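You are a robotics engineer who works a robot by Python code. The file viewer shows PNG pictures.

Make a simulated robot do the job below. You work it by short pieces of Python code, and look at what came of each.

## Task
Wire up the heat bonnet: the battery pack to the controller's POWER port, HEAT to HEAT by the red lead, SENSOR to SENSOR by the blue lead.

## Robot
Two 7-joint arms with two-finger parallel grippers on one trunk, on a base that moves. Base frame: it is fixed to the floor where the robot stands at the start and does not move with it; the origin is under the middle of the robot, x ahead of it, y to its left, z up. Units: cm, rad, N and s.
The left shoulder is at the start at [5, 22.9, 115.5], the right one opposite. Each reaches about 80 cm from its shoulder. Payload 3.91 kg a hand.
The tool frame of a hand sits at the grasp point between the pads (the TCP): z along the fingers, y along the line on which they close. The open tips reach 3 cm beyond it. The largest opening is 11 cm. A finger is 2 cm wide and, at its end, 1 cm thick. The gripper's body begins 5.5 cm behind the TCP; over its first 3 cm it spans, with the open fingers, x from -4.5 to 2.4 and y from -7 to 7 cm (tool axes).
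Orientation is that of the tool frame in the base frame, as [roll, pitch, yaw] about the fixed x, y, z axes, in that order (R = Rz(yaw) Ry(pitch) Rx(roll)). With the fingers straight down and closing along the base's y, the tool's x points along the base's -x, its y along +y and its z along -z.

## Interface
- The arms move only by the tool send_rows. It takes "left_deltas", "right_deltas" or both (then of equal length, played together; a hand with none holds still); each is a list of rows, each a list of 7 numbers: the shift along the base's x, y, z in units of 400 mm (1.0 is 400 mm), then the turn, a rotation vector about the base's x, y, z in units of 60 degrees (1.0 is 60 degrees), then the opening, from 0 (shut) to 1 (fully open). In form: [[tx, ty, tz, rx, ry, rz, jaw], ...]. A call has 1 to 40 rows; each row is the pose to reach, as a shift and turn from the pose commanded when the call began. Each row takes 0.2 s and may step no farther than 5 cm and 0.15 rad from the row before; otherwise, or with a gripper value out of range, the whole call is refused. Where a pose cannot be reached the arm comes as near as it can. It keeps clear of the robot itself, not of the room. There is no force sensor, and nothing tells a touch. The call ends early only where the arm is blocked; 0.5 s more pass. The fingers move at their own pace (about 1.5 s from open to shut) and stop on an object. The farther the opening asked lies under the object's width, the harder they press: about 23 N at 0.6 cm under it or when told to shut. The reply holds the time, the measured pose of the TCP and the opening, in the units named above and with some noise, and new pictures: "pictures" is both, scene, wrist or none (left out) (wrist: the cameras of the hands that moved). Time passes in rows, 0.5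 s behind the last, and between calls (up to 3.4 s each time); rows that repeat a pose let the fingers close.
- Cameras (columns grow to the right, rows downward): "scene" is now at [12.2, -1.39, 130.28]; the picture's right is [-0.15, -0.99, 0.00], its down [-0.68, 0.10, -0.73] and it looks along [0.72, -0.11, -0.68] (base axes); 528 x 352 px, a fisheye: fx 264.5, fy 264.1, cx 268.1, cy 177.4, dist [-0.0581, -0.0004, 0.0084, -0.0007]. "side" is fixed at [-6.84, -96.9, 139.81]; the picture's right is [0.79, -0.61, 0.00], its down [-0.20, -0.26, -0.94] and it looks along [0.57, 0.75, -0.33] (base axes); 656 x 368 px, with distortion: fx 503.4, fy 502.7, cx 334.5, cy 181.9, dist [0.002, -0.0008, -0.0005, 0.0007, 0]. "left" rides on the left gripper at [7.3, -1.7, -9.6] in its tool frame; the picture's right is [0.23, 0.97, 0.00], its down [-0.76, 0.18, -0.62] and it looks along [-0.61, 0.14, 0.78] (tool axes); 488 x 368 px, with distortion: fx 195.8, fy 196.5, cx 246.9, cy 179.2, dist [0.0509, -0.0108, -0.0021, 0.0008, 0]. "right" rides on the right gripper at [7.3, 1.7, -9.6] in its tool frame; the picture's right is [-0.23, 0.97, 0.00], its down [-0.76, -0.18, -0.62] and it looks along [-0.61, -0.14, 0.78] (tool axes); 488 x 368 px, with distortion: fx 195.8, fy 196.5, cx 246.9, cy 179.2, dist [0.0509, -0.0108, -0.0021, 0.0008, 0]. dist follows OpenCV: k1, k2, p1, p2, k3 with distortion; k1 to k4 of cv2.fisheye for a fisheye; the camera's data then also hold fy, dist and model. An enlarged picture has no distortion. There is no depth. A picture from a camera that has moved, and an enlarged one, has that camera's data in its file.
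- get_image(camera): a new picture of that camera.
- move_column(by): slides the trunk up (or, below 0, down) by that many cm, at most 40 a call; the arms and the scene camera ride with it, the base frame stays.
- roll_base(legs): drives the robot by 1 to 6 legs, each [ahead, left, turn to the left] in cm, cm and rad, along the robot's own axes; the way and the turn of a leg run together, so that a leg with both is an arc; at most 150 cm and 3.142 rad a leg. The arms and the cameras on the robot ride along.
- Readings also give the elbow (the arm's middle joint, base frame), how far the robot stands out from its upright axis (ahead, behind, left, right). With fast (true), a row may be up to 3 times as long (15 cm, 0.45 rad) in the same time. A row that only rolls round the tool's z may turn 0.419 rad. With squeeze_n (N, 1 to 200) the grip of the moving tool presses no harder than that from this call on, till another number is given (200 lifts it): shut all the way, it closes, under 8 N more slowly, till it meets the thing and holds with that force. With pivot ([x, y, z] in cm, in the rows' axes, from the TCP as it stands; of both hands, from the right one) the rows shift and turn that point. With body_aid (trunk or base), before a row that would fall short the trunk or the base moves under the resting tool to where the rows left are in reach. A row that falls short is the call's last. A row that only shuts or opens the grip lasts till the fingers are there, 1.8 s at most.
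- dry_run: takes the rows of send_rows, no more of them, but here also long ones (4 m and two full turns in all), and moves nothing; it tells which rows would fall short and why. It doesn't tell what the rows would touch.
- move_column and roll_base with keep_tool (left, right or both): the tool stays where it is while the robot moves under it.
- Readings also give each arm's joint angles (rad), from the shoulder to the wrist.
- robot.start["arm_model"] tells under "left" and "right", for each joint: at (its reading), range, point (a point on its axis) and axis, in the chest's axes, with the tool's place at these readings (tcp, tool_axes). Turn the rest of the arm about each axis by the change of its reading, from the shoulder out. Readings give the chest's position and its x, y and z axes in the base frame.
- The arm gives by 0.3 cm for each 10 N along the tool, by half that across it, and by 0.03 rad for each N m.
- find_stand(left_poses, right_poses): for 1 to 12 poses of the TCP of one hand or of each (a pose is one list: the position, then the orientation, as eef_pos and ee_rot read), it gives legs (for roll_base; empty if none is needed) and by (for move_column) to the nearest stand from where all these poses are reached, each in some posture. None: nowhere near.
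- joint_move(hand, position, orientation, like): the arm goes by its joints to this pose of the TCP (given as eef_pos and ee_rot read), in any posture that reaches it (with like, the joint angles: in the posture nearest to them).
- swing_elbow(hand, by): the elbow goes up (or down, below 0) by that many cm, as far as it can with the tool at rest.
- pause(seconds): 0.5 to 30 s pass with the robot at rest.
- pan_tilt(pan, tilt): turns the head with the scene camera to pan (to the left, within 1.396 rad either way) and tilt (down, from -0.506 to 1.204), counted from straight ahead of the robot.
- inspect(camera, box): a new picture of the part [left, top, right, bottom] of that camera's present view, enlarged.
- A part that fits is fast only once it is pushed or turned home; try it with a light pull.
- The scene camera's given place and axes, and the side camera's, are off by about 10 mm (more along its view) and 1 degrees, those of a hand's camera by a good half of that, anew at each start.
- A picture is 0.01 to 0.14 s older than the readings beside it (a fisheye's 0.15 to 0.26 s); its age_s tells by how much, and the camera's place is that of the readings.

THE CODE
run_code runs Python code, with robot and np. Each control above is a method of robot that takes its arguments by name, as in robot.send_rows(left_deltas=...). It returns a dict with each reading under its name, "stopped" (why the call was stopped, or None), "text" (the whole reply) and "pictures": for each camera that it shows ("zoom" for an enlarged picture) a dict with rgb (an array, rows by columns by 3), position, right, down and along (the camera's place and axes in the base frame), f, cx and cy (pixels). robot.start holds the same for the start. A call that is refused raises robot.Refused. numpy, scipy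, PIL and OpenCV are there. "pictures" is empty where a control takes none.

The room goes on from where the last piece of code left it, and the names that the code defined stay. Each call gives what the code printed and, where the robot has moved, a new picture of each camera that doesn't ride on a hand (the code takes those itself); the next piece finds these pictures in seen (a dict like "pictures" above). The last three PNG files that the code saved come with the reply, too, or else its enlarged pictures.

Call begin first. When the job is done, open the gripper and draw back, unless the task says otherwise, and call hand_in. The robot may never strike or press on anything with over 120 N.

Request:
begin()

```text
The code runs in /workdir/runs/start0.
time_s: 0.0
left_eef_pos: [40.24, 10.43, 112.13]
left_ee_rot: [3.141, 0.001, -3.139]
left_gripper_width: 10.98
left_joint angles: [1.962, 0.578, -1.539, 1.819, -1.19, 1.723, -1.864]
left_elbow: [29.98, 38.21, 125.76]
right_eef_pos: [31.09, -16.69, 119.55]
right_ee_rot: [-3.141, 0.0, -3.142]
right_gripper_width: 10.99
right_joint angles: [1.944, 0.768, -1.152, 2.04, -0.972, 2.011, -1.672]
right_elbow: [26.71, -43.07, 125.07]
trunk travel left (down, up): [-37.5, 12.8]
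robot x, y, heading: [0.14, 0.25, 0.0]
stands out: [44.9, 29.5, 43.9, 49.9]
chest position: [0.02, -0.03, 115.63]
chest axes: [[1.0, 0.0, 0.0], [0.0, 1.0, 0.0], [0.0, 0.0, 1.0]]
head pan, tilt: [-0.15, 0.752]
at 0 s; pictures: scene, side
```

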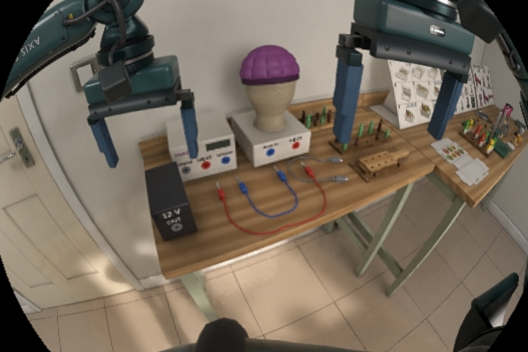

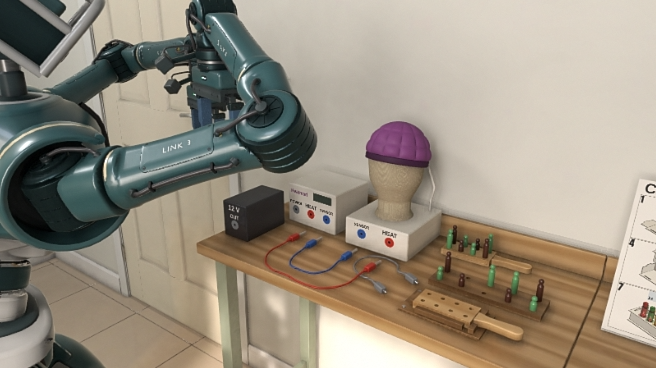

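```python
import json
print(robot.start.keys())
print(json.dumps(robot.start['arm_model'],default=str))
from PIL import Image
def save(p,name):
    Image.fromarray(np.asarray(p['rgb']).astype(np.uint8)).save(name)
r=robot.inspect(camera='scene',box=[135,110,375,270]); save(r['pictures']['zoom'],'a.png'); print(r['text']); print({k:v for k,v in r['pictures']['zoom'].items() if k!='rgb'}, r['pictures']['zoom']['rgb'].shape)
r=robot.inspect(camera='side',box=[210,160,450,320]); save(r['pictures']['zoom'],'b.png')
r=robot.get_image(camera='left'); save(r['pictures']['left'],'c.png'); print({k:v for k,v in r['pictures']['left'].items() if k!='rgb'})
```

```text
dict_keys(['stopped', 'text', 'time_s', 'left_eef_pos', 'left_ee_rot', 'left_gripper_width', 'left_joint angles', 'left_elbow', 'right_eef_pos', 'right_ee_rot', 'right_gripper_width', 'right_joint angles', 'right_elbow', 'trunk travel left (down, up)', 'robot x, y, heading', 'stands out', 'chest position', 'chest axes', 'head pan, tilt', 'pictures', 'arm_model'])
{"left": {"at": [1.96158, 0.5777, -1.53868, 1.81916, -1.19014, 1.72281, -1.86384], "range": [[-1.15192, 2.96706], [-0.40143, 2.56563], [-2.56563, 2.56563], [0.03491, 2.51327], [-2.86234, 2.86234], [-2.00713, 2.00713], [-3.00197, 3.00197]], "point": [[5.0, 16.46, 0.0], [5.0, 22.9, 0.0], [12.2, 27.98, 2.97], [30.0, 38.16, 10.37], [34.49, 29.72, 12.56], [40.35, 10.43, 15.66], [40.35, 10.43, 10.16]], "axis": [[0.0, -1.0, 0.0], [-0.3809, 0.0, 0.9246], [-0.7745, -0.5461, -0.3191], [0.3969, -0.0269, -0.9174], [-0.2869, 0.9458, -0.1519], [0.9569, 0.2904, 0.0005], [-0.0006, 0.0003, 1.0]], "slides": [false, false, false, false, false, false, false], "tcp": [40.36, 10.42, -3.34], "tool_axes": [[-1.0, -0.0016, -0.0006], [-0.0016, 1.0, -0.0003], [0.0006, -0.0003, -1.0]]},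 "right": {"at": [1.9443, 0.76725, -1.15244, 2.03959, -0.97267, 2.00992, -1.67237], "range": [[-1.15192, 2.96706], [-0.40143, 2.56563], [-2.56563, 2.56563], [0.03491, 2.51327], [-2.86234, 2.86234], [-2.00713, 2.00713], [-3.00197, 3.00197]], "point": [[5.0, -16.46, 0.0], [5.0, -22.9, 0.0], [11.23, -29.36, 2.44], [26.66, -43.1, 9.36], [29.14, -35.1, 14.46], [31.01, -16.74, 23.13], [31.01, -16.74, 17.63]], "axis": [[0.0, -1.0, 0.0], [0.3648, 0.0, -0.9311], [0.6702, -0.6942, 0.2626], [-0.5959, -0.2924, 0.7479], [0.0919, 0.9004, 0.4252], [-0.9948, 0.1015, 0.0], [0.0, 0.0, -1.0]], "slides": [false, false, false, false, false, false, false], "tcp": [31.01, -16.74, 4.13], "tool_axes": [[-1.0, 0.0001, 0.0], [0.0001, 1.0, 0.0], [0.0, 0.0, -1.0]]}}
1.90 times; it has an f, cx and cy of its own
{'position': array([ 12.2 ,  -1.39, 130.28]), 'right': array([-0.1488, -0.9889,  0.    ]), 'down': array([-0.6755,  0.1016, -0.7303]), 'along': array([ 0.7221, -0.1087, -0.6832]), 'f': 501.9, 'cx': 298.4, 'cy': 233.4, 'age_s': 0.214} (528, 528, 3)
{'position': array([ 33.09,   8.62, 121.65]), 'right': array([-0.2296,  0.9733, -0.0026]), 'down': array([0.7597, 0.1809, 0.6245]), 'along': array([ 0.6084,  0.1414, -0.781 ]), 'f': 195.8, 'cx': 246.9, 'cy': 179.2, 'fy': 196.5, 'dist': array([ 0.0509, -0.0108, -0.0021,  0.0008,  0.    ]), 'model': 'radial', 'age_s': 0.027}
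at 0 s; pictures: a.png, b.png, c.png
```

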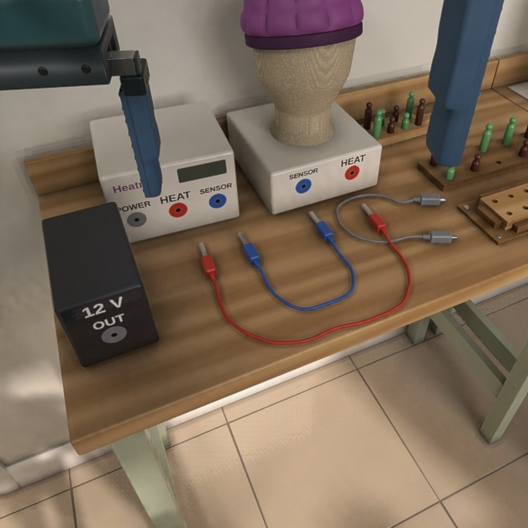

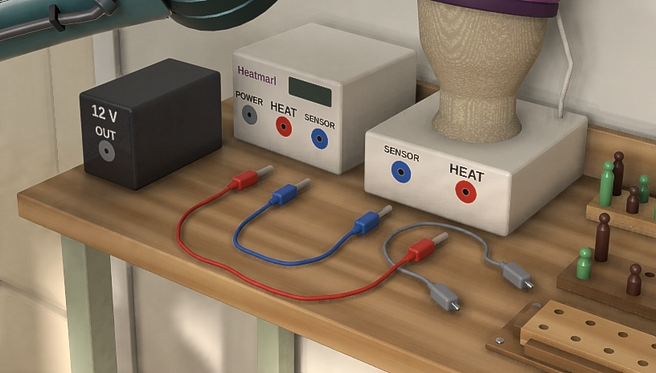

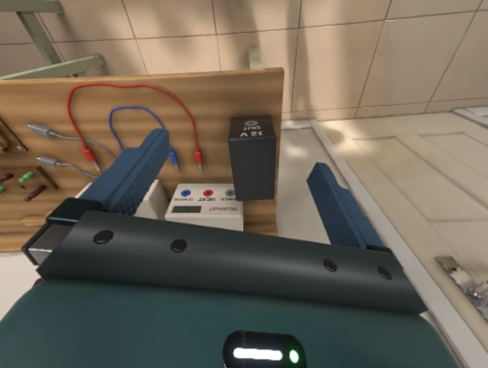

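```python
import cv2
from scipy.spatial.transform import Rotation as Rot
PICS={}
def keep(p,name,scale=1):
    PICS[name]=p
    im=Image.fromarray(np.asarray(p['rgb']).astype(np.uint8))
    if scale!=1: im=im.resize((int(im.width*scale),int(im.height*scale)),Image.LANCZOS)
    im.save(name+'.png')
def camR(p): return np.array([p['right'],p['down'],p['along']],float).T
def ray(p,u,v):
    if isinstance(p,str): p=PICS[p]
    fx=p['f']; fy=p.get('fy',fx)
    K=np.array([[fx,0,p['cx']],[0,fy,p['cy']],[0,0,1.]])
    pts=np.array([[[u,v]]],float)
    if p.get('dist') is not None:
        if p.get('model')=='fisheye': n=cv2.fisheye.undistortPoints(pts,K,np.array(p['dist'],float))[0,0]
        else: n=cv2.undistortPoints(pts,K,np.array(p['dist'],float))[0,0]
    else: n=np.array([(u-p['cx'])/fx,(v-p['cy'])/fy])
    d=camR(p)@np.array([n[0],n[1],1]); return np.array(p['position'],float),d/np.linalg.norm(d)
def proj(p,X):
    if isinstance(p,str): p=PICS[p]
    fx=p['f']; fy=p.get('fy',fx)
    K=np.array([[fx,0,p['cx']],[0,fy,p['cy']],[0,0,1.]])
    c=np.atleast_2d(np.array(X,float)-p['position'])@camR(p)
    if p.get('dist') is not None:
        if p.get('model')=='fisheye': o=cv2.fisheye.projectPoints(c[None],np.zeros(3),np.zeros(3),K,np.array(p['dist'],float))[0]
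        else: o=cv2.projectPoints(c,np.zeros(3),np.zeros(3),K,np.array(p['dist'],float))[0]
        return o.reshape(-1,2).squeeze()
    return np.c_[fx*c[:,0]/c[:,2]+p['cx'],fy*c[:,1]/c[:,2]+p['cy']].squeeze()
def tri(*obs):
    A=np.zeros((3,3));b=np.zeros(3);R=[]
    for n,u,v in obs:
        o,d=ray(n,u,v);M=np.eye(3)-np.outer(d,d);A+=M;b+=M@o;R.append((o,M))
    X=np.linalg.solve(A,b)
    return X,[round(float(np.linalg.norm(M@(X-o))),2) for o,M in R]
def onz(p,u,v,z):
    o,d=ray(p,u,v);return o+d*(z-o[2])/d[2]
def zoom(cam,box,name):
    r=robot.inspect(camera=cam,box=[int(b) for b in box]); keep(r['pictures']['zoom'],name); return r['pictures']['zoom']
def snap(cam,name,scale=1):
    r=robot.get_image(camera=cam); keep(r['pictures'][cam],name,scale); return r['pictures'][cam]
np.set_printoptions(precision=2,suppress=True,linewidth=150)
zoom('scene',[135,110,375,270],'s0'); zoom('side',[210,160,450,320],'d0')
obs={'bat':((114,335),(106,150)),'pow':((137,219),(249,114)),'cH':((178,210),(284,126)),'cS':((217,201),(319,138)),'bS':((304,185),(401,172)),'bH':((352,172),(466,191)),
'r1':((208,266),(245,180)),'b1':((251,257),(285,193)),'b2':((325,232),(367,222)),'r2':((377,222),(421,249)),'g1':((431,200),(517,275)),'g2':((440,237),(444,296)),'corner':((75,443),(19,195))}
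for k,(a,b) in obs.items(): print(k,*tri(('s0',*a),('d0',*b)))
zoom('side',[290,230,430,310],'d1'); snap('right','r0',2)
zoom('side',[215,175,345,255],'d2');
```

```text
bat [45.3  12.99 86.77] [0.32, 0.32]
pow [63.56 12.1  86.81] [0.29, 0.29]
cH [64.97  6.92 86.58] [0.23, 0.23]
cS [66.17  1.71 86.54] [0.22, 0.22]
bS [ 67.98 -10.6   86.42] [0.28, 0.28]
bH [ 70.32 -18.12  86.3 ] [0.18, 0.18]
r1 [57.26  3.51 83.2 ] [0.26, 0.26]
b1 [58.55 -2.09 83.13] [0.04, 0.04]
b2 [ 61.67 -12.55  83.08] [0.1, 0.1]
r2 [ 62.49 -20.15  83.08] [0.19, 0.19]
g1 [ 66.36 -29.45  82.96] [0.07, 0.07]
g2 [ 58.44 -27.94  82.93] [0.15, 0.15]
corner [36.37 16.71 82.42] [0.31, 0.31]
at 0 s; pictures: d1.png, r0.png, d2.png
```

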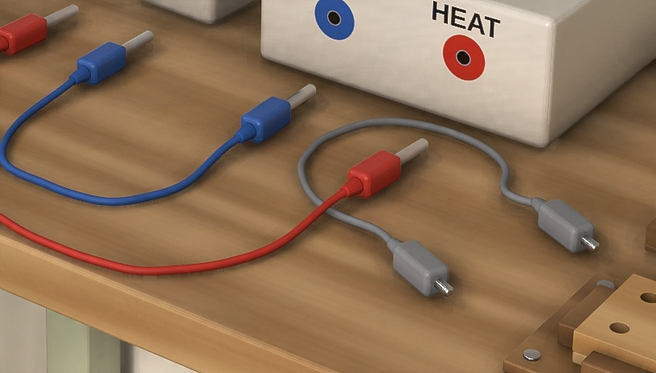

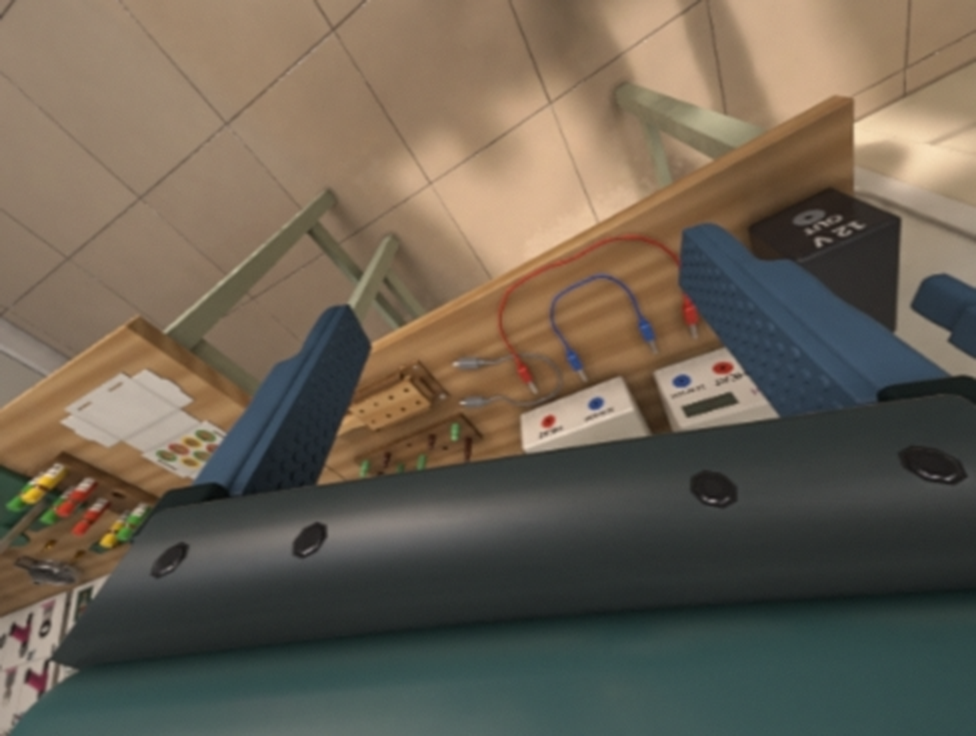

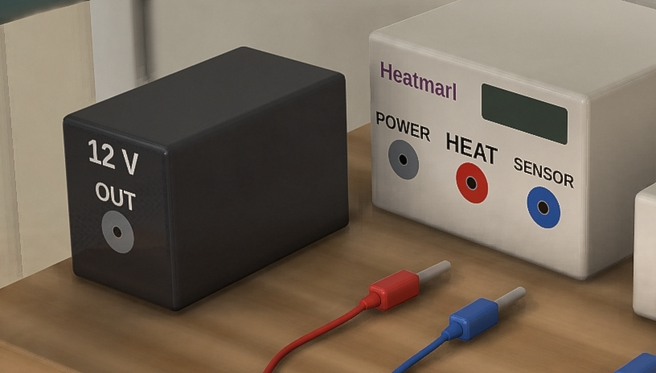

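```python
ZT=82.3
for n,uv in dict(batFL=(74,274),batFR=(175,311),batBR=(348,227),ctlL=(373,207),ctlR=(585,281)).items(): print(n,onz('d2',*uv,ZT))
print('bat top FR',tri(('d2',168,149),('s0',140,281)))
print('bat top FL',tri(('d2',65,117),('s0',59,307)))
print('bat top BR',tri(('d2',345,74),('s0',115,201)))
print('bat top BL',tri(('d2',245,47),('s0',42,220)))
print('ctl top FR',tri(('d2',590,96),('s0',233,154)))
print('ctl top FL',tri(('d2',370,37),('s0',99,180)))
print('bon top FL',tri(('d0',366,133),('s0',271,174)))
print('bon top FR',tri(('d0',512,165),('s0',382,146)))
g=[(392,243),(370,227),(335,213),(310,195),(300,172),(310,148),(340,130),(385,122),(430,128),(475,140),(500,158),(506,180),(512,196),(538,205)]
G=np.array([onz('d1',*uv,ZT+.3) for uv in g]);print(G, np.linalg.norm(np.diff(G,axis=0),axis=1).sum())
zoom('side',[355,260,425,300],'d3')
zoom('scene',[280,140,360,200],'s1')
zoom('left',[150,90,300,230],'l1');
```

```text
batFL [44.46 17.76 82.3 ]
batFR [46.76  9.96 82.3 ]
batBR [60.44 13.8  82.3 ]
ctlL [63.26 15.42 82.3 ]
ctlR [67.14 -0.81 82.3 ]
bat top FR (array([46.94,  9.24, 92.54]), [0.45, 0.45])
bat top FL (array([44.47, 16.43, 92.78]), [0.5, 0.5])
bat top BR (array([60.39, 13.13, 92.55]), [0.28, 0.28])
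bat top BL (array([58.19, 20.9 , 92.51]), [0.29, 0.29])
ctl top FR (array([67.19, -1.13, 93.58]), [0.08, 0.08])
ctl top FL (array([63.36, 15.06, 93.65]), [0.26, 0.26])
bon top FL (array([66.92, -5.9 , 89.62]), [0.28, 0.28])
bon top FR (array([ 71.85, -22.64,  89.99]), [0.33, 0.33])
[[ 58.92 -25.34  82.6 ]
 [ 59.07 -23.6   82.6 ]
 [ 58.6  -21.58  82.6 ]
 [ 58.75 -19.51  82.6 ]
 [ 59.83 -17.44  82.6 ]
 [ 61.82 -15.83  82.6 ]
 [ 64.29 -15.29  82.6 ]
 [ 66.71 -16.04  82.6 ]
 [ 68.12 -17.96  82.6 ]
 [ 69.06 -20.32  82.6 ]
 [ 68.74 -22.47  82.6 ]
 [ 67.4  -24.27  82.6 ]
 [ 66.52 -25.59  82.6 ]
 [ 66.91 -26.99  82.6 ]] 28.22527561676982
at 0 s; pictures: d3.png, s1.png, l1.png
```

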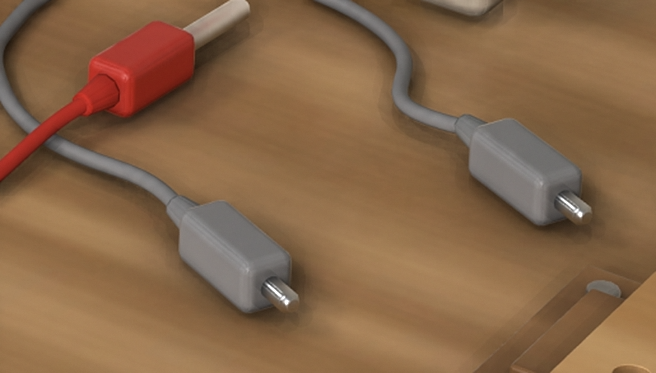

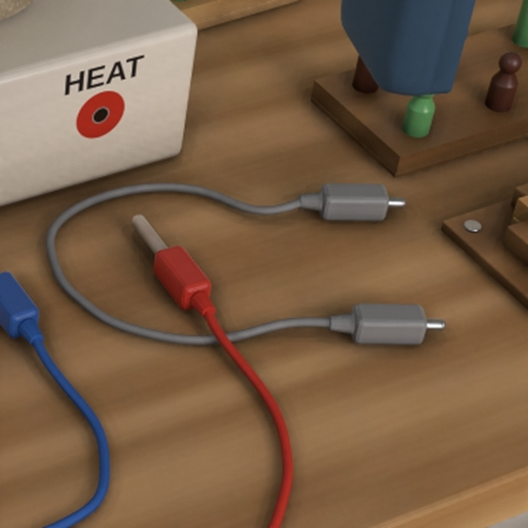

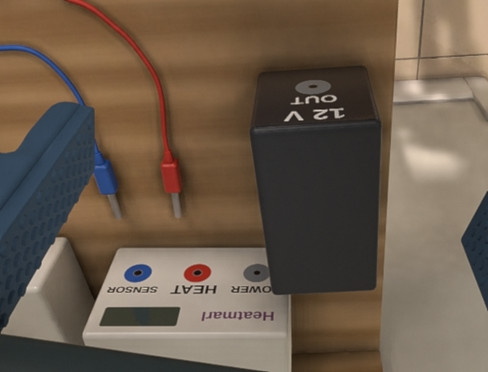

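```python
R0=np.diag([-1.,1,-1])
def RT(yaw,tilt=0,roll=0):
    return (Rot.from_euler('z',yaw,degrees=True)*Rot.from_euler('x',roll,degrees=True)*Rot.from_euler('y',-tilt,degrees=True)).as_matrix()@R0
def rpy(R): return Rot.from_matrix(R).as_euler('xyz')
def Rof(e): return Rot.from_euler('xyz',e).as_matrix()
def pose(p,R): return [float(x) for x in p]+[float(x) for x in rpy(R)]
rs=[robot.pause(seconds=0.5) for i in range(8)]
print(rs[-1]['text'])
print(np.std([r['right_eef_pos'] for r in rs],axis=0)*10, np.array([np.abs(r['right_ee_rot']) for r in rs]).std(0)*1000)
ps=[robot.get_image(camera='right') for i in range(5)]
print(ps[0].keys())
print(np.array([p['pictures']['right']['position'] for p in ps]))
L=[pose((66.4,-29.5,85.5),RT(-110,12)),pose((58.4,-28,85.5),RT(-110,12)),pose((58.4,-28,120),RT(-50,12)),pose((61.5,11.6,89),RT(14,12,8)),pose((41,12,89),RT(16,12)),pose((68,-18.6,89),RT(17,25)),pose((62,6,89),RT(14,20))]
print(robot.find_stand(right_poses=L)['text'])
print(onz('d3',175,207,83.1),onz('d3',293,302,83.1),onz('d3',461,124,83.1),onz('d3',586,214,83.1))
```

```text
time_s: 4.1
left_eef_pos: [40.24, 10.43, 112.13]
left_ee_rot: [3.141, 0.001, -3.139]
left_gripper_width: 10.98
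left_joint angles: [1.962, 0.578, -1.539, 1.819, -1.19, 1.723, -1.864]
left_elbow: [29.98, 38.21, 125.76]
right_eef_pos: [31.09, -16.68, 119.55]
right_ee_rot: [-3.141, 0.0, -3.142]
right_gripper_width: 10.99
right_joint angles: [1.944, 0.768, -1.152, 2.04, -0.972, 2.011, -1.672]
right_elbow: [26.71, -43.07, 125.07]
trunk travel left (down, up): [-37.5, 12.8]
robot x, y, heading: [0.14, 0.25, 0.0]
stands out: [44.9, 29.5, 43.9, 49.9]
chest position: [0.02, -0.03, 115.63]
chest axes: [[1.0, 0.0, 0.0], [0.0, 1.0, 0.0], [0.0, 0.0, 1.0]]
head pan, tilt: [-0.15, 0.752]
[0.   0.04 0.  ] [0. 0. 0.]
dict_keys(['stopped', 'text', 'taken', 'pictures'])
[[ 23.83 -15.08 129.12]
 [ 23.83 -15.08 129.12]
 [ 23.83 -15.08 129.12]
 [ 23.83 -15.08 129.12]
 [ 23.83 -15.08 129.12]]
legs: [[7.5, 0.0, 0.0], [0.0, 0.0, 0.524]]
by: 0.0
[ 58.28 -25.95  83.1 ] [ 57.64 -30.65  83.1 ] [ 66.32 -27.26  83.1 ] [ 65.66 -32.01  83.1 ]
at 4 s; pictures: scene, side
```

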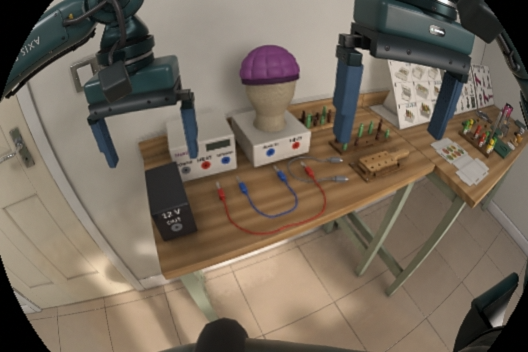

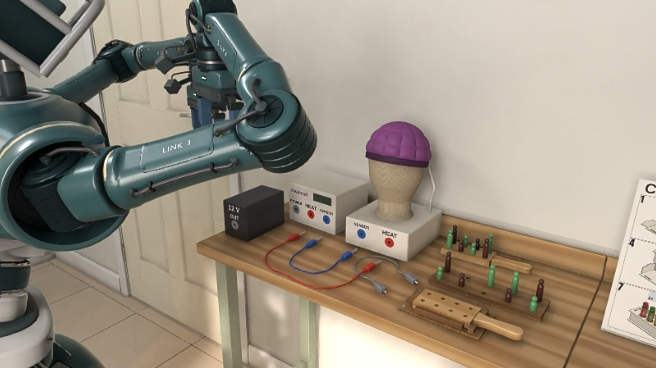

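```python
r=robot.pan_tilt(pan=0.0,tilt=1.2); keep(r['pictures']['scene'],'s2',2)
p=snap('side','d4',2)
for z in (10,20,30): print(z,onz('d4',100,355,z))
```

```text
10 [19.95 89.58 10.  ]
20 [17.88 75.21 20.  ]
30 [15.82 60.84 30.  ]
at 5 s; pictures: scene, side, s2.png, d4.png
```

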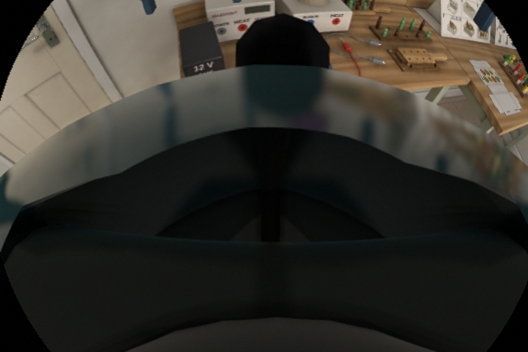

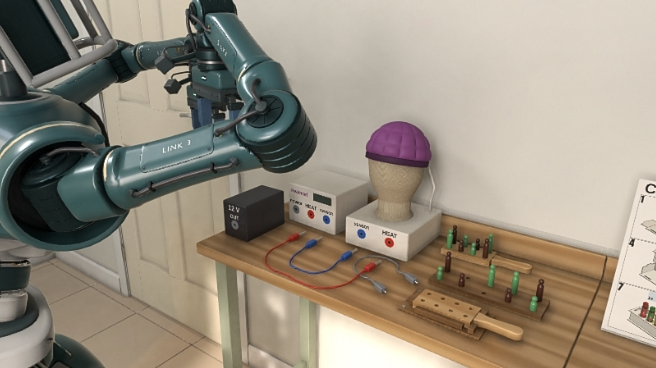

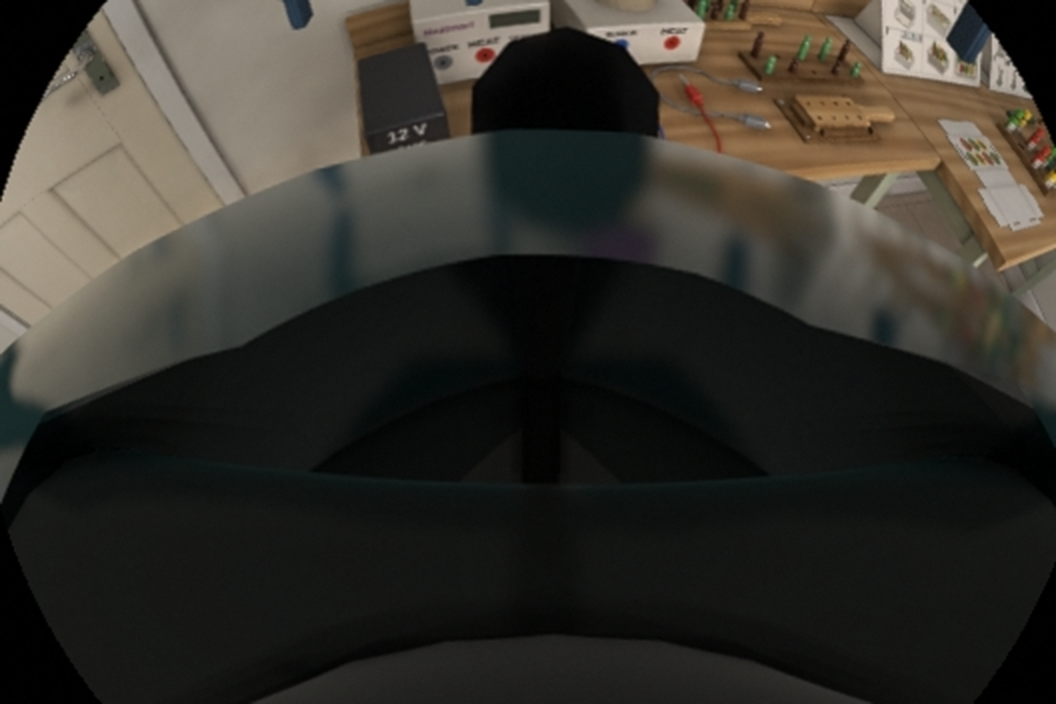

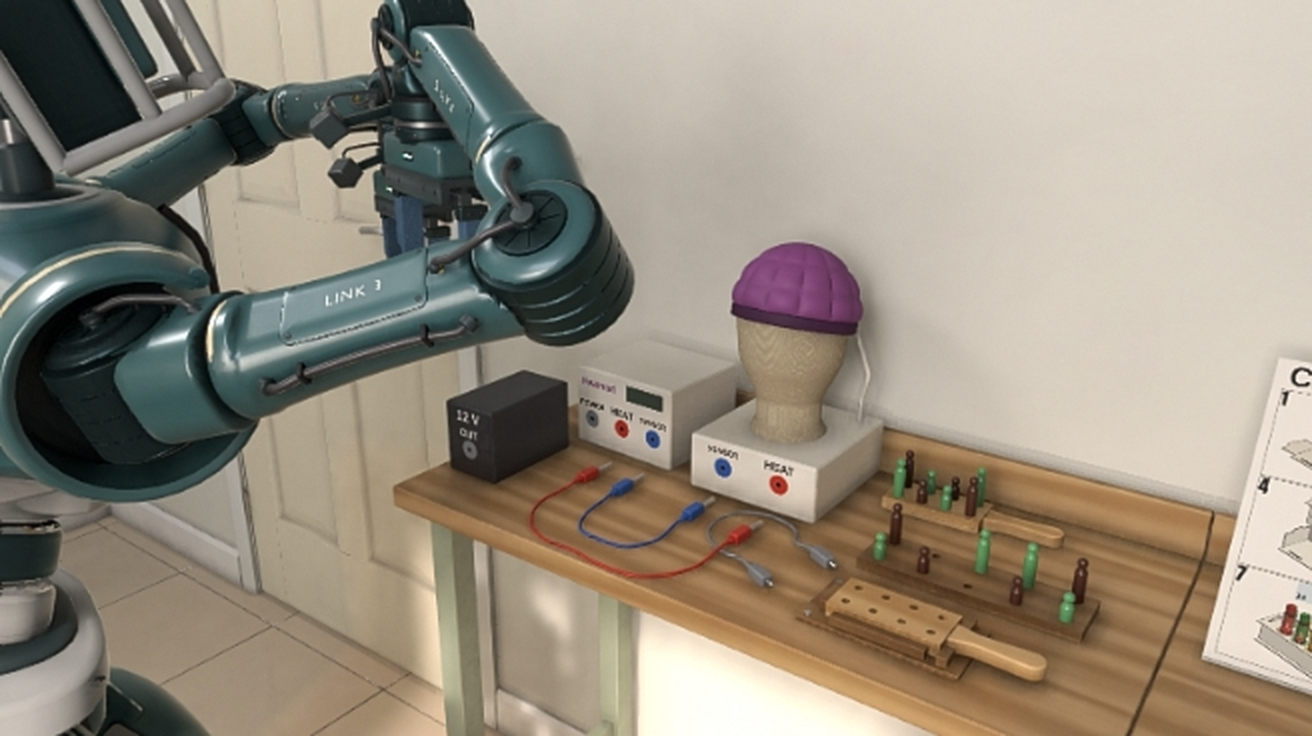

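```python
robot.pan_tilt(pan=-0.15,tilt=0.75)
LAST=rs[-1]
CMD={h:[np.array(LAST[h+'_eef_pos'],float),Rof(LAST[h+'_ee_rot']),1.0] for h in ('left','right')}
def meas(h): return np.array(LAST[h+'_eef_pos'],float),Rof(LAST[h+'_ee_rot'])
def sync():
    for h in CMD: CMD[h][0],CMD[h][1]=meas(h)
def mkrows(h,wps,step,astep):
    p0,Rc,j0=CMD[h]; rows=[]; pa,Ra,ja=p0,Rc,j0
    for (p,R,j) in wps:
        p=pa if p is None else np.array(p,float); R=Ra if R is None else R; j=ja if j is None else j
        rv=Rot.from_matrix(R@Ra.T).as_rotvec()
        n=max(1,int(np.ceil(max(np.linalg.norm(p-pa)/step,np.linalg.norm(rv)/astep)-1e-9)))
        for i in range(1,n+1):
            s=i/n; rows.append((pa+(p-pa)*s,Rot.from_rotvec(rv*s).as_matrix()@Ra,j))
        pa,Ra,ja=p,R,j
    return rows
def enc(h,rows):
    p0,Rc,_=CMD[h]
    return [[float(x) for x in (p-p0)/40]+[float(x) for x in Rot.from_matrix(R@Rc.T).as_rotvec()/(np.pi/3)]+[float(j)] for p,R,j in rows]
def path(h,wps,step=2.5,astep=0.1,hold=1,verbose=True,**kw):
    global LAST
    rows=mkrows(h,wps,step,astep); rows+= [rows[-1]]*hold
    while rows:
        ch,rows=rows[:40],rows[40:]
        LAST=robot.send_rows(**{h+'_deltas':enc(h,ch)},pictures='none',**kw)
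        CMD[h]=[ch[-1][0].copy(),ch[-1][1].copy(),ch[-1][2]]
        if LAST['stopped']:
            print('STOPPED',LAST['text']); CMD[h][0],CMD[h][1]=meas(h); raise RuntimeError('stopped')
    mp,mR=meas(h)
    if verbose: print(h,'at',mp,'err',mp-CMD[h][0],'rot err deg',np.degrees(Rot.from_matrix(mR@CMD[h][1].T).as_rotvec()),'w',LAST[h+'_gripper_width'],'q',np.array(LAST[h+'_joint angles']),'elb',LAST[h+'_elbow'])
    return LAST
def go(h,p=None,R=None,j=None,**kw): return path(h,[(p,R,j)],**kw)
def dry(h,wps):
    rows=mkrows(h,wps,4.9,0.149)
    if len(rows)>40: rows=mkrows(h,wps,12,0.4)
    print(robot.dry_run(**{h+'_deltas':enc(h,rows)})['text'])
go('right',(36,-17,106),RT(0,-20))
snap('right','r1',2)
print(LAST['text'])
```

```text
right at [ 35.96 -17.2  105.96] err [-0.04 -0.2  -0.04] rot err deg [-0.09 -0.    0.07] w 10.99 q [ 1.77  0.78 -1.55  1.9  -1.06  1.82 -1.95] elb [28.08, -43.4, 120.63]
time_s: 8.5
left_eef_pos: [40.24, 10.43, 112.11]
left_ee_rot: [3.141, 0.001, -3.139]
left_gripper_width: 10.98
left_joint angles: [1.958, 0.579, -1.541, 1.824, -1.194, 1.719, -1.862]
left_elbow: [30.36, 38.37, 125.98]
right_eef_pos: [35.96, -17.2, 105.96]
right_ee_rot: [-3.14, -0.349, -3.141]
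right_gripper_width: 10.99
right_joint angles: [1.766, 0.782, -1.546, 1.902, -1.063, 1.817, -1.953]
right_elbow: [28.08, -43.4, 120.63]
right joints allow a turn about the tool's z of: [5.411, -1.047]
trunk travel left (down, up): [-37.5, 12.8]
robot x, y, heading: [0.14, 0.25, 0.0]
stands out: [47.7, 29.5, 43.9, 49.3]
chest position: [0.09, -0.02, 115.63]
chest axes: [[1.0, 0.0, -0.0001], [0.0, 1.0, 0.0], [0.0001, 0.0, 1.0]]
head pan, tilt: [-0.15, 0.75]
at 8 s; pictures: scene, side, r1.png
```

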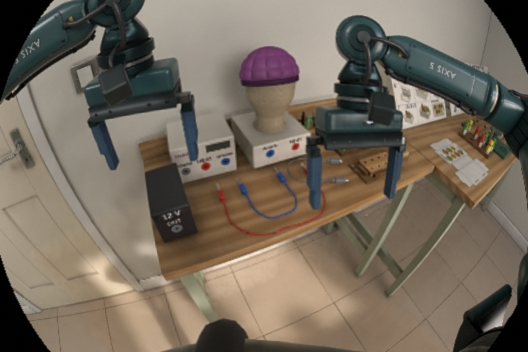

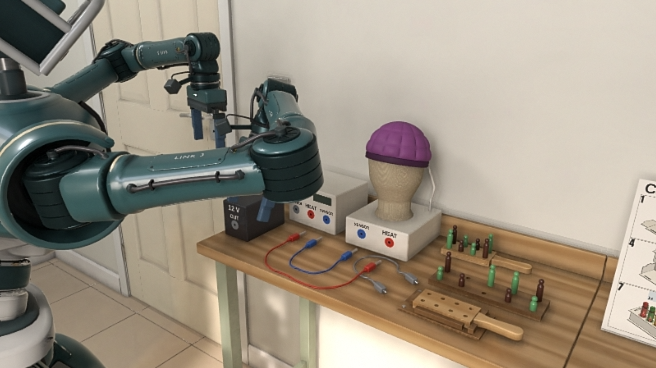

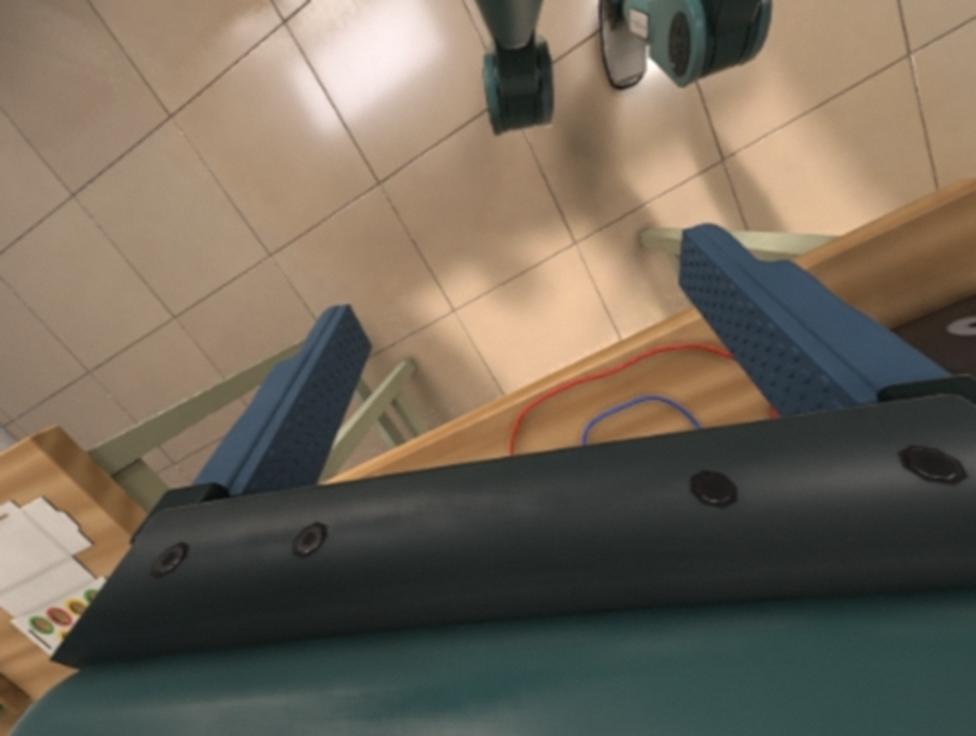

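```python
print(onz('r1',260,66,8),onz('r1',312,44,15),onz('r1',325,118,0))
go('right',(36,-17,110),RT(0,0))
LAST=robot.roll_base(legs=[[7,0,0],[0,0,0.4]]); print(LAST['text']); sync()
LAST=robot.pan_tilt(pan=-0.5,tilt=0.8)
```

```text
[ 12.32 -13.26   8.  ] [10.93  9.74 15.  ] [43.58 16.95  0.  ]
right at [ 36.04 -17.15 110.02] err [ 0.04 -0.15  0.02] rot err deg [-0.03  0.11  0.26] w 10.99 q [ 1.88  0.84 -1.46  2.09 -1.22  1.76 -1.85] elb [25.91, -44.63, 122.54]
time_s: 12.2
left_eef_pos: [39.85, 25.66, 112.21]
left_ee_rot: [3.141, -0.001, -2.73]
left_gripper_width: 10.98
left_joint angles: [1.958, 0.579, -1.541, 1.824, -1.194, 1.719, -1.862]
left_elbow: [19.39, 46.86, 126.07]
right_eef_pos: [46.8, -1.3, 109.99]
right_ee_rot: [-3.141, -0.002, -2.731]
right_gripper_width: 10.99
right_joint angles: [1.88, 0.843, -1.461, 2.086, -1.216, 1.761, -1.855]
right_elbow: [48.66, -30.64, 122.73]
trunk travel left (down, up): [-37.7, 12.6]
robot x, y, heading: [6.99, -0.27, 0.41]
stands out: [44.8, 29.5, 43.9, 50.9]
chest position: [7.08, -0.0, 115.69]
chest axes: [[0.917, 0.3989, 0.0001], [-0.3989, 0.917, -0.0002], [-0.0002, 0.0001, 1.0]]
head pan, tilt: [-0.15, 0.75]
at 13 s; pictures: scene, side
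```

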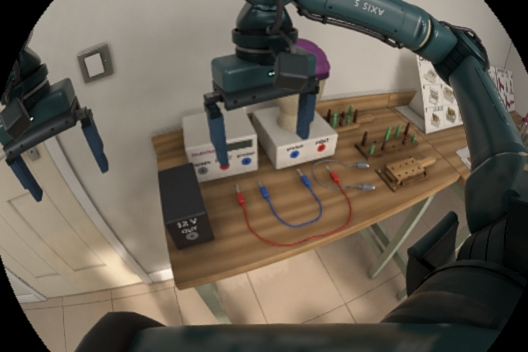

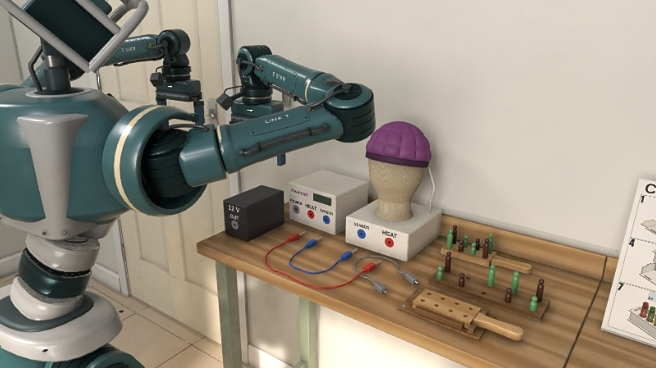

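```python
import time
go('left',(36,38,110),RT(23,0))
go('right',(54,-3,97),RT(15,25))
t=time.time(); snap('right','r2',2); print(time.time()-t)
SOCK=dict(bat=[45.3,12.99,86.77],pow=[63.56,12.1,86.81],cH=[64.97,6.92,86.58],cS=[66.17,1.71,86.54],bS=[67.98,-10.6,86.42],bH=[70.32,-18.12,86.3])
for k in SOCK: print(k,proj('r2',SOCK[k])*2)
```

```text
left at [ 36.18  38.14 110.05] err [0.18 0.14 0.05] rot err deg [-0.14 -0.06  0.12] w 10.98 q [ 1.91  0.93 -1.56  1.88 -1.29  1.77 -2.17] elb [10.33, 52.28, 122.34]
right at [54.22 -3.04 96.73] err [ 0.22 -0.04 -0.27] rot err deg [-0.03  0.01  0.26] w 10.99 q [ 1.61  1.02 -1.69  2.28 -2.04  1.43 -1.69] elb [47.18, -34.99, 116.5]
1.4505882263183594
bat [1097.05 -200.1 ]
pow [695.16 272.63]
cH [611.2  286.87]
cS [534.26 300.23]
bS [362.36 320.81]
bH [265.9  340.74]
at 17 s; pictures: scene, side, r2.png
```

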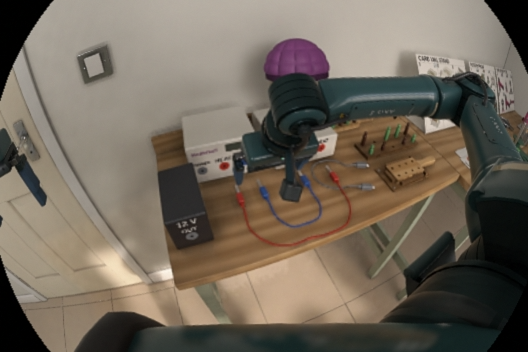

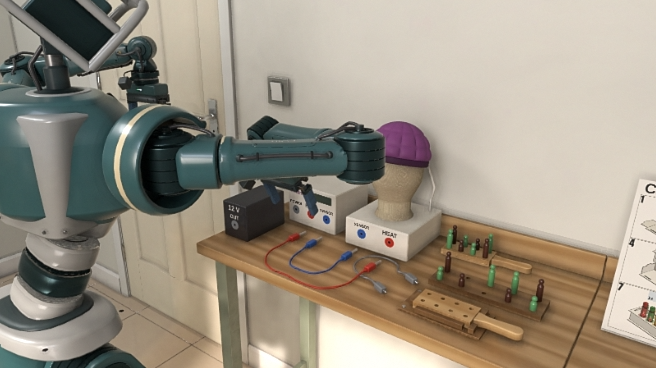

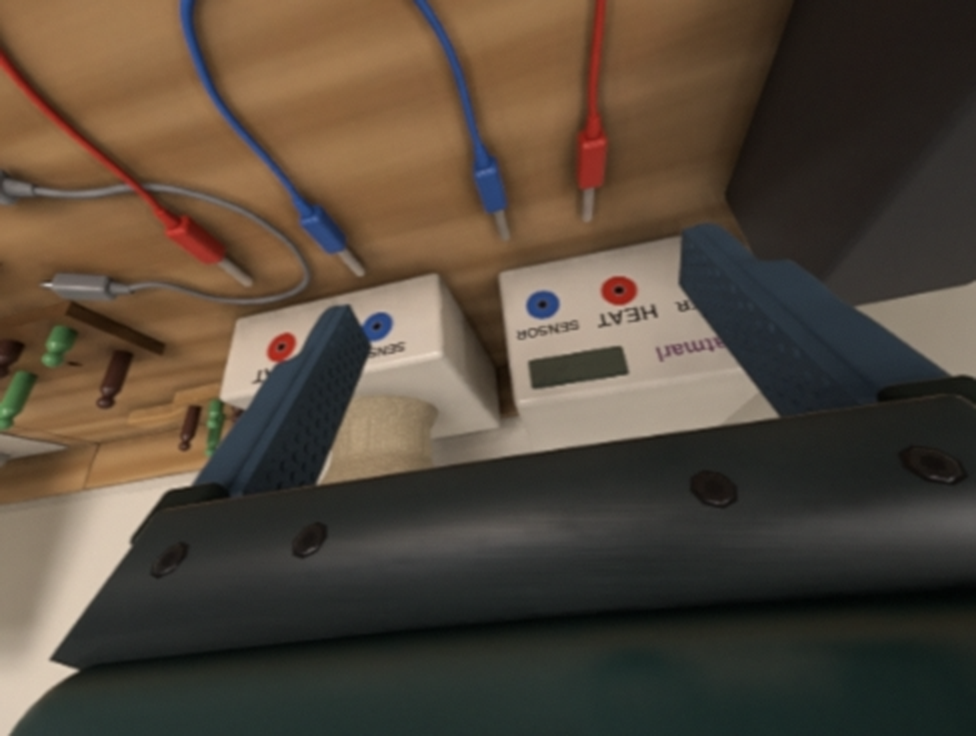

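```python
zoom('right',[255,120,337,182],'z1'); zoom('right',[230,55,322,125],'z2'); zoom('right',[0,70,140,175],'z3')
print({k:v for k,v in PICS['z1'].items() if k!='rgb'})
```

```text
{'position': array([ 43.45,  -4.04, 102.49]), 'right': array([-0.06,  0.99,  0.09]), 'down': array([ 0.46, -0.06,  0.89]), 'along': array([ 0.89,  0.1 , -0.45]), 'f': 1177.9, 'cx': -48.5, 'cy': 353.7, 'age_s': 0.027}
at 17 s; pictures: z1.png, z2.png, z3.png
```

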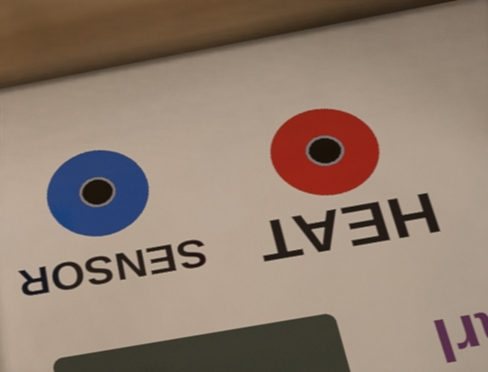

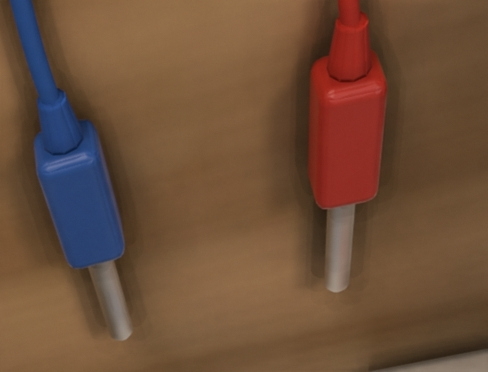

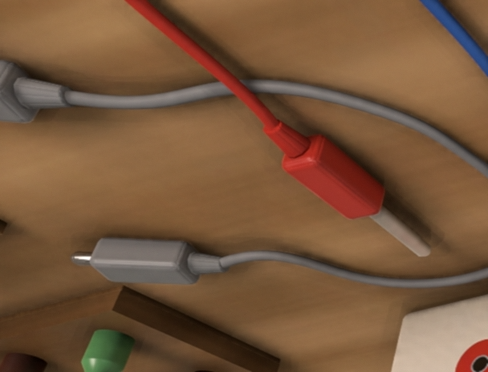

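```python
NRM=dict(bat=16.,pow=13.7,cH=13.7,cS=13.7,bS=16.8,bH=16.8)
def dirv(a): return np.array([np.cos(np.radians(a)),np.sin(np.radians(a)),0])
def circ(X,yaw,r,n=40):
    e1=dirv(yaw+90); e2=np.array([0,0,1.]); a=np.linspace(0,2*np.pi,n,endpoint=False)
    return np.array(X)+r*(np.outer(np.cos(a),e1)+np.outer(np.sin(a),e2))
def findhole(p,k):
    im=np.asarray(p['rgb']).astype(np.float32); g=cv2.GaussianBlur(im.mean(2),(0,0),0.8)
    c=proj(p,SOCK[k]); pts=proj(p,circ(SOCK[k],NRM[k],0.32))-c
    A=cv2.contourArea(pts.astype(np.float32))
    s=int(np.abs(pts).max()*2.2)+2
    T=np.zeros((2*s+1,2*s+1),np.float32)+0.55
    cv2.fillPoly(T,[np.round((pts*1.25+s)*16).astype(np.int32)],1.0,cv2.LINE_8,4); cv2.fillPoly(T,[np.round((pts+s)*16).astype(np.int32)],0.0,cv2.LINE_8,4)
    T=cv2.GaussianBlur(T,(0,0),1.0)
    m=cv2.matchTemplate(g,T,cv2.TM_CCOEFF_NORMED); _,sc,_,loc=cv2.minMaxLoc(m)
    u,v=loc[0]+s,loc[1]+s
    sub=g[v-s:v+s+1,u-s:u+s+1]; lo=np.median(sub[s-2:s+3,s-2:s+3]); 
    ring=np.median([sub[int(round(s+b*1.12)),int(round(s+a*1.12))] for a,b in pts])
    n,lab,st,cen=cv2.connectedComponentsWithStats((sub<lo+0.4*(ring-lo)).astype(np.uint8),connectivity=4)
    l=lab[s,s]
    if l==0: return None
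    return cen[l]+[u-s,v-s],sc,st[l,4]/A
OBS=[]
def camnow(h):
    p,R=meas(h); return p,R
def survey(h,keys,base=None,sheet=None):
    p=robot.get_image(camera=h)['pictures'][h]; out=[]
    for k in keys:
        c=proj(p,SOCK[k]); 
        if (np.array(SOCK[k])-p['position'])@p['along']<3 or not(25<c[0]<463 and 20<c[1]<250): continue
        u=int(np.clip(c[0],41,447));v=int(np.clip(c[1],31,337))
        z=robot.inspect(camera=h,box=[u-41,v-31,u+41,v+31])['pictures']['zoom']
        try: f=findhole(z,k)
        except Exception as e: f=None
        if f is None or f[1]<0.72 or not 0.6<f[2]<1.5: print('  miss',k,f); continue
        OBS.append(dict(h=h,k=k,uv=f[0],z={a:b for a,b in z.items() if a!='rgb'},tool=meas(h),cmd=(CMD[h][0].copy(),CMD[h][1].copy()),q=np.array(LAST[h+'_joint angles'])))
        out.append((k,round(f[1],2),round(float(f[2]),2)))
    print(out)
t=time.time()
survey('right',['pow','cH','cS','bS','bH']); print(time.time()-t)
for p,R in [((56,3,99),RT(15,10)),((57,-9,94),RT(15,25)),((58,-16,93),RT(15,20)),((57,-14,94),RT(50,15))]:
    go('right',p,R); survey('right',['pow','cH','cS','bS','bH'])
```

```text
miss pow None
[('cH', 0.94, 1.06), ('cS', 0.93, 1.1), ('bS', 0.92, 1.08), ('bH', 0.83, 1.08)]
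4.366917610168457
right at [55.93  2.92 98.91] err [-0.07 -0.08 -0.09] rot err deg [-0.14  0.17  0.26] w 10.99 q [ 1.65  0.76 -1.61  1.92 -1.68  1.52 -1.84] elb [50.6, -27.83, 117.72]
  miss pow (array([269.54, 202.58]), 0.7199874520301819, np.float64(0.8648388977346708))
  miss bS (array([ 28.94, 328.9 ]), 0.343220978975296, np.float64(1.377140858698812))
  miss bH (array([284.95, 212.99]), 0.4686973989009857, np.float64(1.0393219069416884))
[('cH', 0.75, 1.08), ('cS', 0.76, 1.08)]
right at [57.07 -8.95 94.23] err [0.07 0.05 0.23] rot err deg [ 0.04 -0.03  0.4 ] w 10.99 q [ 1.53  1.24 -1.7   2.25 -2.1   1.29 -1.89] elb [43.28, -40.55, 115.23]
  miss cH (array([102.38, 305.38]), 0.3456190228462219, np.float64(0.011211352055491302))
  miss bH (array([453.97, 247.85]), 0.3719426095485687, np.float64(1.1500258817780797))
[('pow', 0.85, 0.85), ('cS', 0.94, 1.1), ('bS', 0.94, 1.09)]
right at [ 58.08 -16.22  92.93] err [ 0.08 -0.22 -0.07] rot err deg [ 0.04 -0.04  0.06] w 10.99 q [ 1.5   1.44 -1.69  2.19 -1.98  1.22 -2.16] elb [38.37, -44.55, 115.15]
  miss cH (array([238.81, 195.49]), 0.6668645143508911, np.float64(1.1229224770825015))
  miss cS (array([434.74, 312.01]), 0.27450117468833923, np.float64(1.6721619176019638))
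[('bS', 0.91, 1.14), ('bH', 0.92, 1.11)]
right at [ 57.07 -13.93  94.  ] err [0.07 0.07 0.  ] rot err deg [-0.08 -0.12  0.19] w 10.99 q [ 1.51  1.41 -1.64  2.12 -1.71  1.22 -2.88] elb [39.23, -43.81, 115.41]
  miss pow (array([ 76.04, 155.1 ]), 0.6764430999755859, np.float64(1.1019537364674865))
[('cH', 0.78, 1.13), ('cS', 0.83, 1.07), ('bS', 0.89, 1.12), ('bH', 0.8, 1.15)]
at 23 s; pictures: scene, side, 076_zoom.png, 077_zoom.png, 078_zoom.png
```

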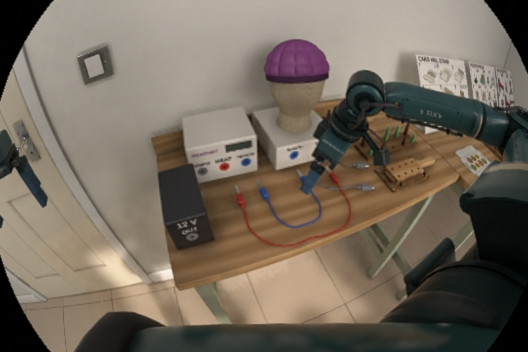

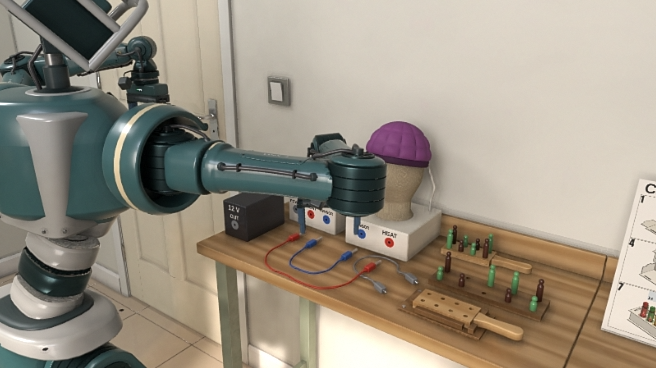

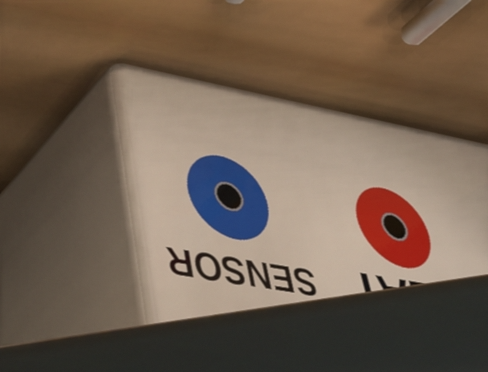

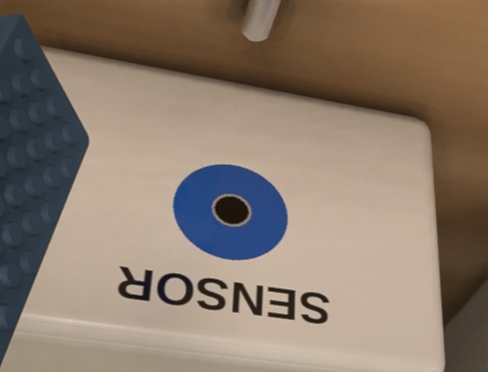

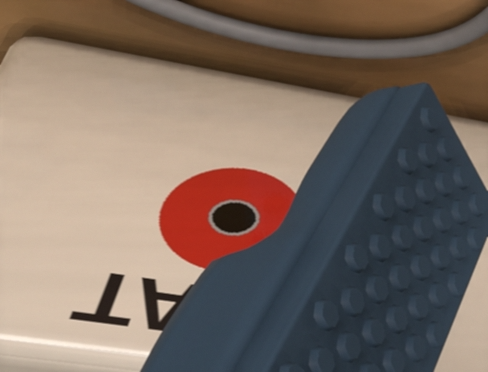

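```python
ALL=['bat','pow','cH','cS','bS','bH']
for p,R in [((57,-10,95),RT(-20,15)),((56,-2,95),RT(-5,20)),((57,-3,93),RT(45,15)),((57,0,99),RT(15,15,15)),((58,8,99),RT(20,15)),((40,8,99),RT(20,15)),((38,10,94),RT(16,15)),((37,13,91),RT(10,10)),((38,5,92),RT(40,10))]:
    go('right',p,R); survey('right',ALL)
snap('right','r3',2)
```

```text
right at [ 57.05 -10.03  94.98] err [ 0.05 -0.03 -0.02] rot err deg [-0.03  0.    0.19] w 10.99 q [ 1.53  1.11 -1.64  2.11 -1.89  1.54 -1.37] elb [45.7, -37.55, 115.73]
  miss cS (array([315.76, 209.33]), 0.5908839106559753, np.float64(1.169478270677497))
  miss bH (array([309.  , 196.04]), 0.5983006954193115, np.float64(1.0823946264064785))
[('bS', 0.8, 1.12)]
right at [55.93 -1.99 95.08] err [-0.07  0.01  0.08] rot err deg [-0.07  0.13 -0.16] w 10.99 q [ 1.52  0.88 -1.64  2.1  -1.99  1.55 -1.41] elb [49.05, -31.22, 115.52]
  miss cH (array([356.53, 236.14]), 0.25036531686782837, np.float64(1.2465229178439692))
  miss bH (array([298.63, 199.99]), 0.5393921732902527, np.float64(1.0403891096804778))
[('pow', 0.75, 0.88), ('cS', 0.87, 1.12), ('bS', 0.73, 1.09)]
right at [56.89 -3.08 92.96] err [-0.11 -0.08 -0.04] rot err deg [0.07 0.13 0.28] w 10.99 q [ 1.51  1.04 -1.68  2.04 -1.83  1.23 -2.48] elb [47.0, -35.62, 115.54]
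  miss bS (array([251.31, 220.6 ]), 0.7081759572029114, np.float64(1.1518745362075826))
[('pow', 0.86, 0.83), ('cH', 0.88, 1.1), ('cS', 0.89, 1.11)]
right at [56.84 -0.03 99.09] err [-0.16 -0.03  0.09] rot err deg [-0.04  0.21 -0.06] w 10.99 q [ 1.55  1.03 -1.54  2.05 -1.72  1.25 -1.92] elb [47.47, -35.13, 116.16]
  miss bS (array([300.93, 227.03]), 0.3277435302734375, np.float64(1.0039346919446102))
  miss bH (array([287.44, 212.89]), 0.5819768905639648, np.float64(1.0908248739147643))
[('pow', 0.77, 0.83), ('cH', 0.8, 1.07), ('cS', 0.8, 1.08)]
right at [58.14  7.95 99.02] err [ 0.14 -0.05  0.02] rot err deg [0.06 0.25 0.01] w 10.99 q [ 1.66  0.63 -1.64  1.78 -1.74  1.45 -1.91] elb [51.37, -23.74, 118.17]
  miss cH (array([276.73, 213.67]), 0.7010601758956909, np.float64(1.0927784548620558))
  miss cS (array([281.19, 215.2 ]), 0.6403279900550842, np.float64(1.0744489647036992))
  miss bS (array([306.07, 227.33]), 0.48227936029434204, np.float64(1.0392858304536154))
[('pow', 0.74, 0.86)]
right at [39.97  7.86 99.2 ] err [-0.03 -0.14  0.2 ] rot err deg [ 0.16  0.29 -0.07] w 10.99 q [ 1.68  0.48 -1.6   2.28 -1.74  1.59 -1.28] elb [51.48, -19.03, 118.49]
  miss bS (array([ 60.1 , 227.72]), 0.6579725742340088, np.float64(0.960240795191879))
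  miss bH (array([278.96, 199.07]), 0.6856069564819336, np.float64(0.9862258765473783))
[('bat', 0.82, 0.89), ('pow', 0.92, 1.01), ('cH', 0.94, 1.01), ('cS', 0.94, 1.01)]
right at [38.11  9.87 94.06] err [ 0.11 -0.13  0.06] rot err deg [ 0.05 -0.06  0.2 ] w 10.99 q [ 1.61  0.35 -1.71  2.23 -1.85  1.56 -1.11] elb [51.61, -15.11, 116.31]
  miss pow (array([111.8 , 199.06]), 0.38527393341064453, np.float64(0.684913943304995))
  miss cH (array([119.08, 203.84]), 0.5016610026359558, np.float64(0.8985752752905852))
  miss cS (array([272.51, 186.35]), 0.5004708766937256, np.float64(0.9031715729263537))
  miss bS (array([367.04, 193.59]), 0.6065120697021484, np.float64(0.5451039096068767))
  miss bH (array([432.26, 182.43]), 0.5120009183883667, np.float64(0.5167863179445525))
[('bat', 0.9, 0.88)]
right at [37.17 13.04 91.03] err [0.17 0.04 0.03] rot err deg [-0.06 -0.15 -0.13] w 10.99 q [ 1.53  0.25 -1.73  2.07 -1.84  1.53 -1.05] elb [51.21, -12.29, 113.65]
[('bat', 0.91, 0.9)]
right at [37.91  4.81 91.96] err [-0.09 -0.19 -0.04] rot err deg [ 0.28 -0.02  0.23] w 10.99 q [ 1.59  0.58 -1.78  2.38 -1.89  1.41 -1.59] elb [51.88, -22.28, 115.43]
  miss bS (array([270., 200.]), 0.6444671750068665, np.float64(1.1111497678650675))
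[('bat', 0.92, 0.9)]
at 38 s; pictures: scene, side, r3.png
```

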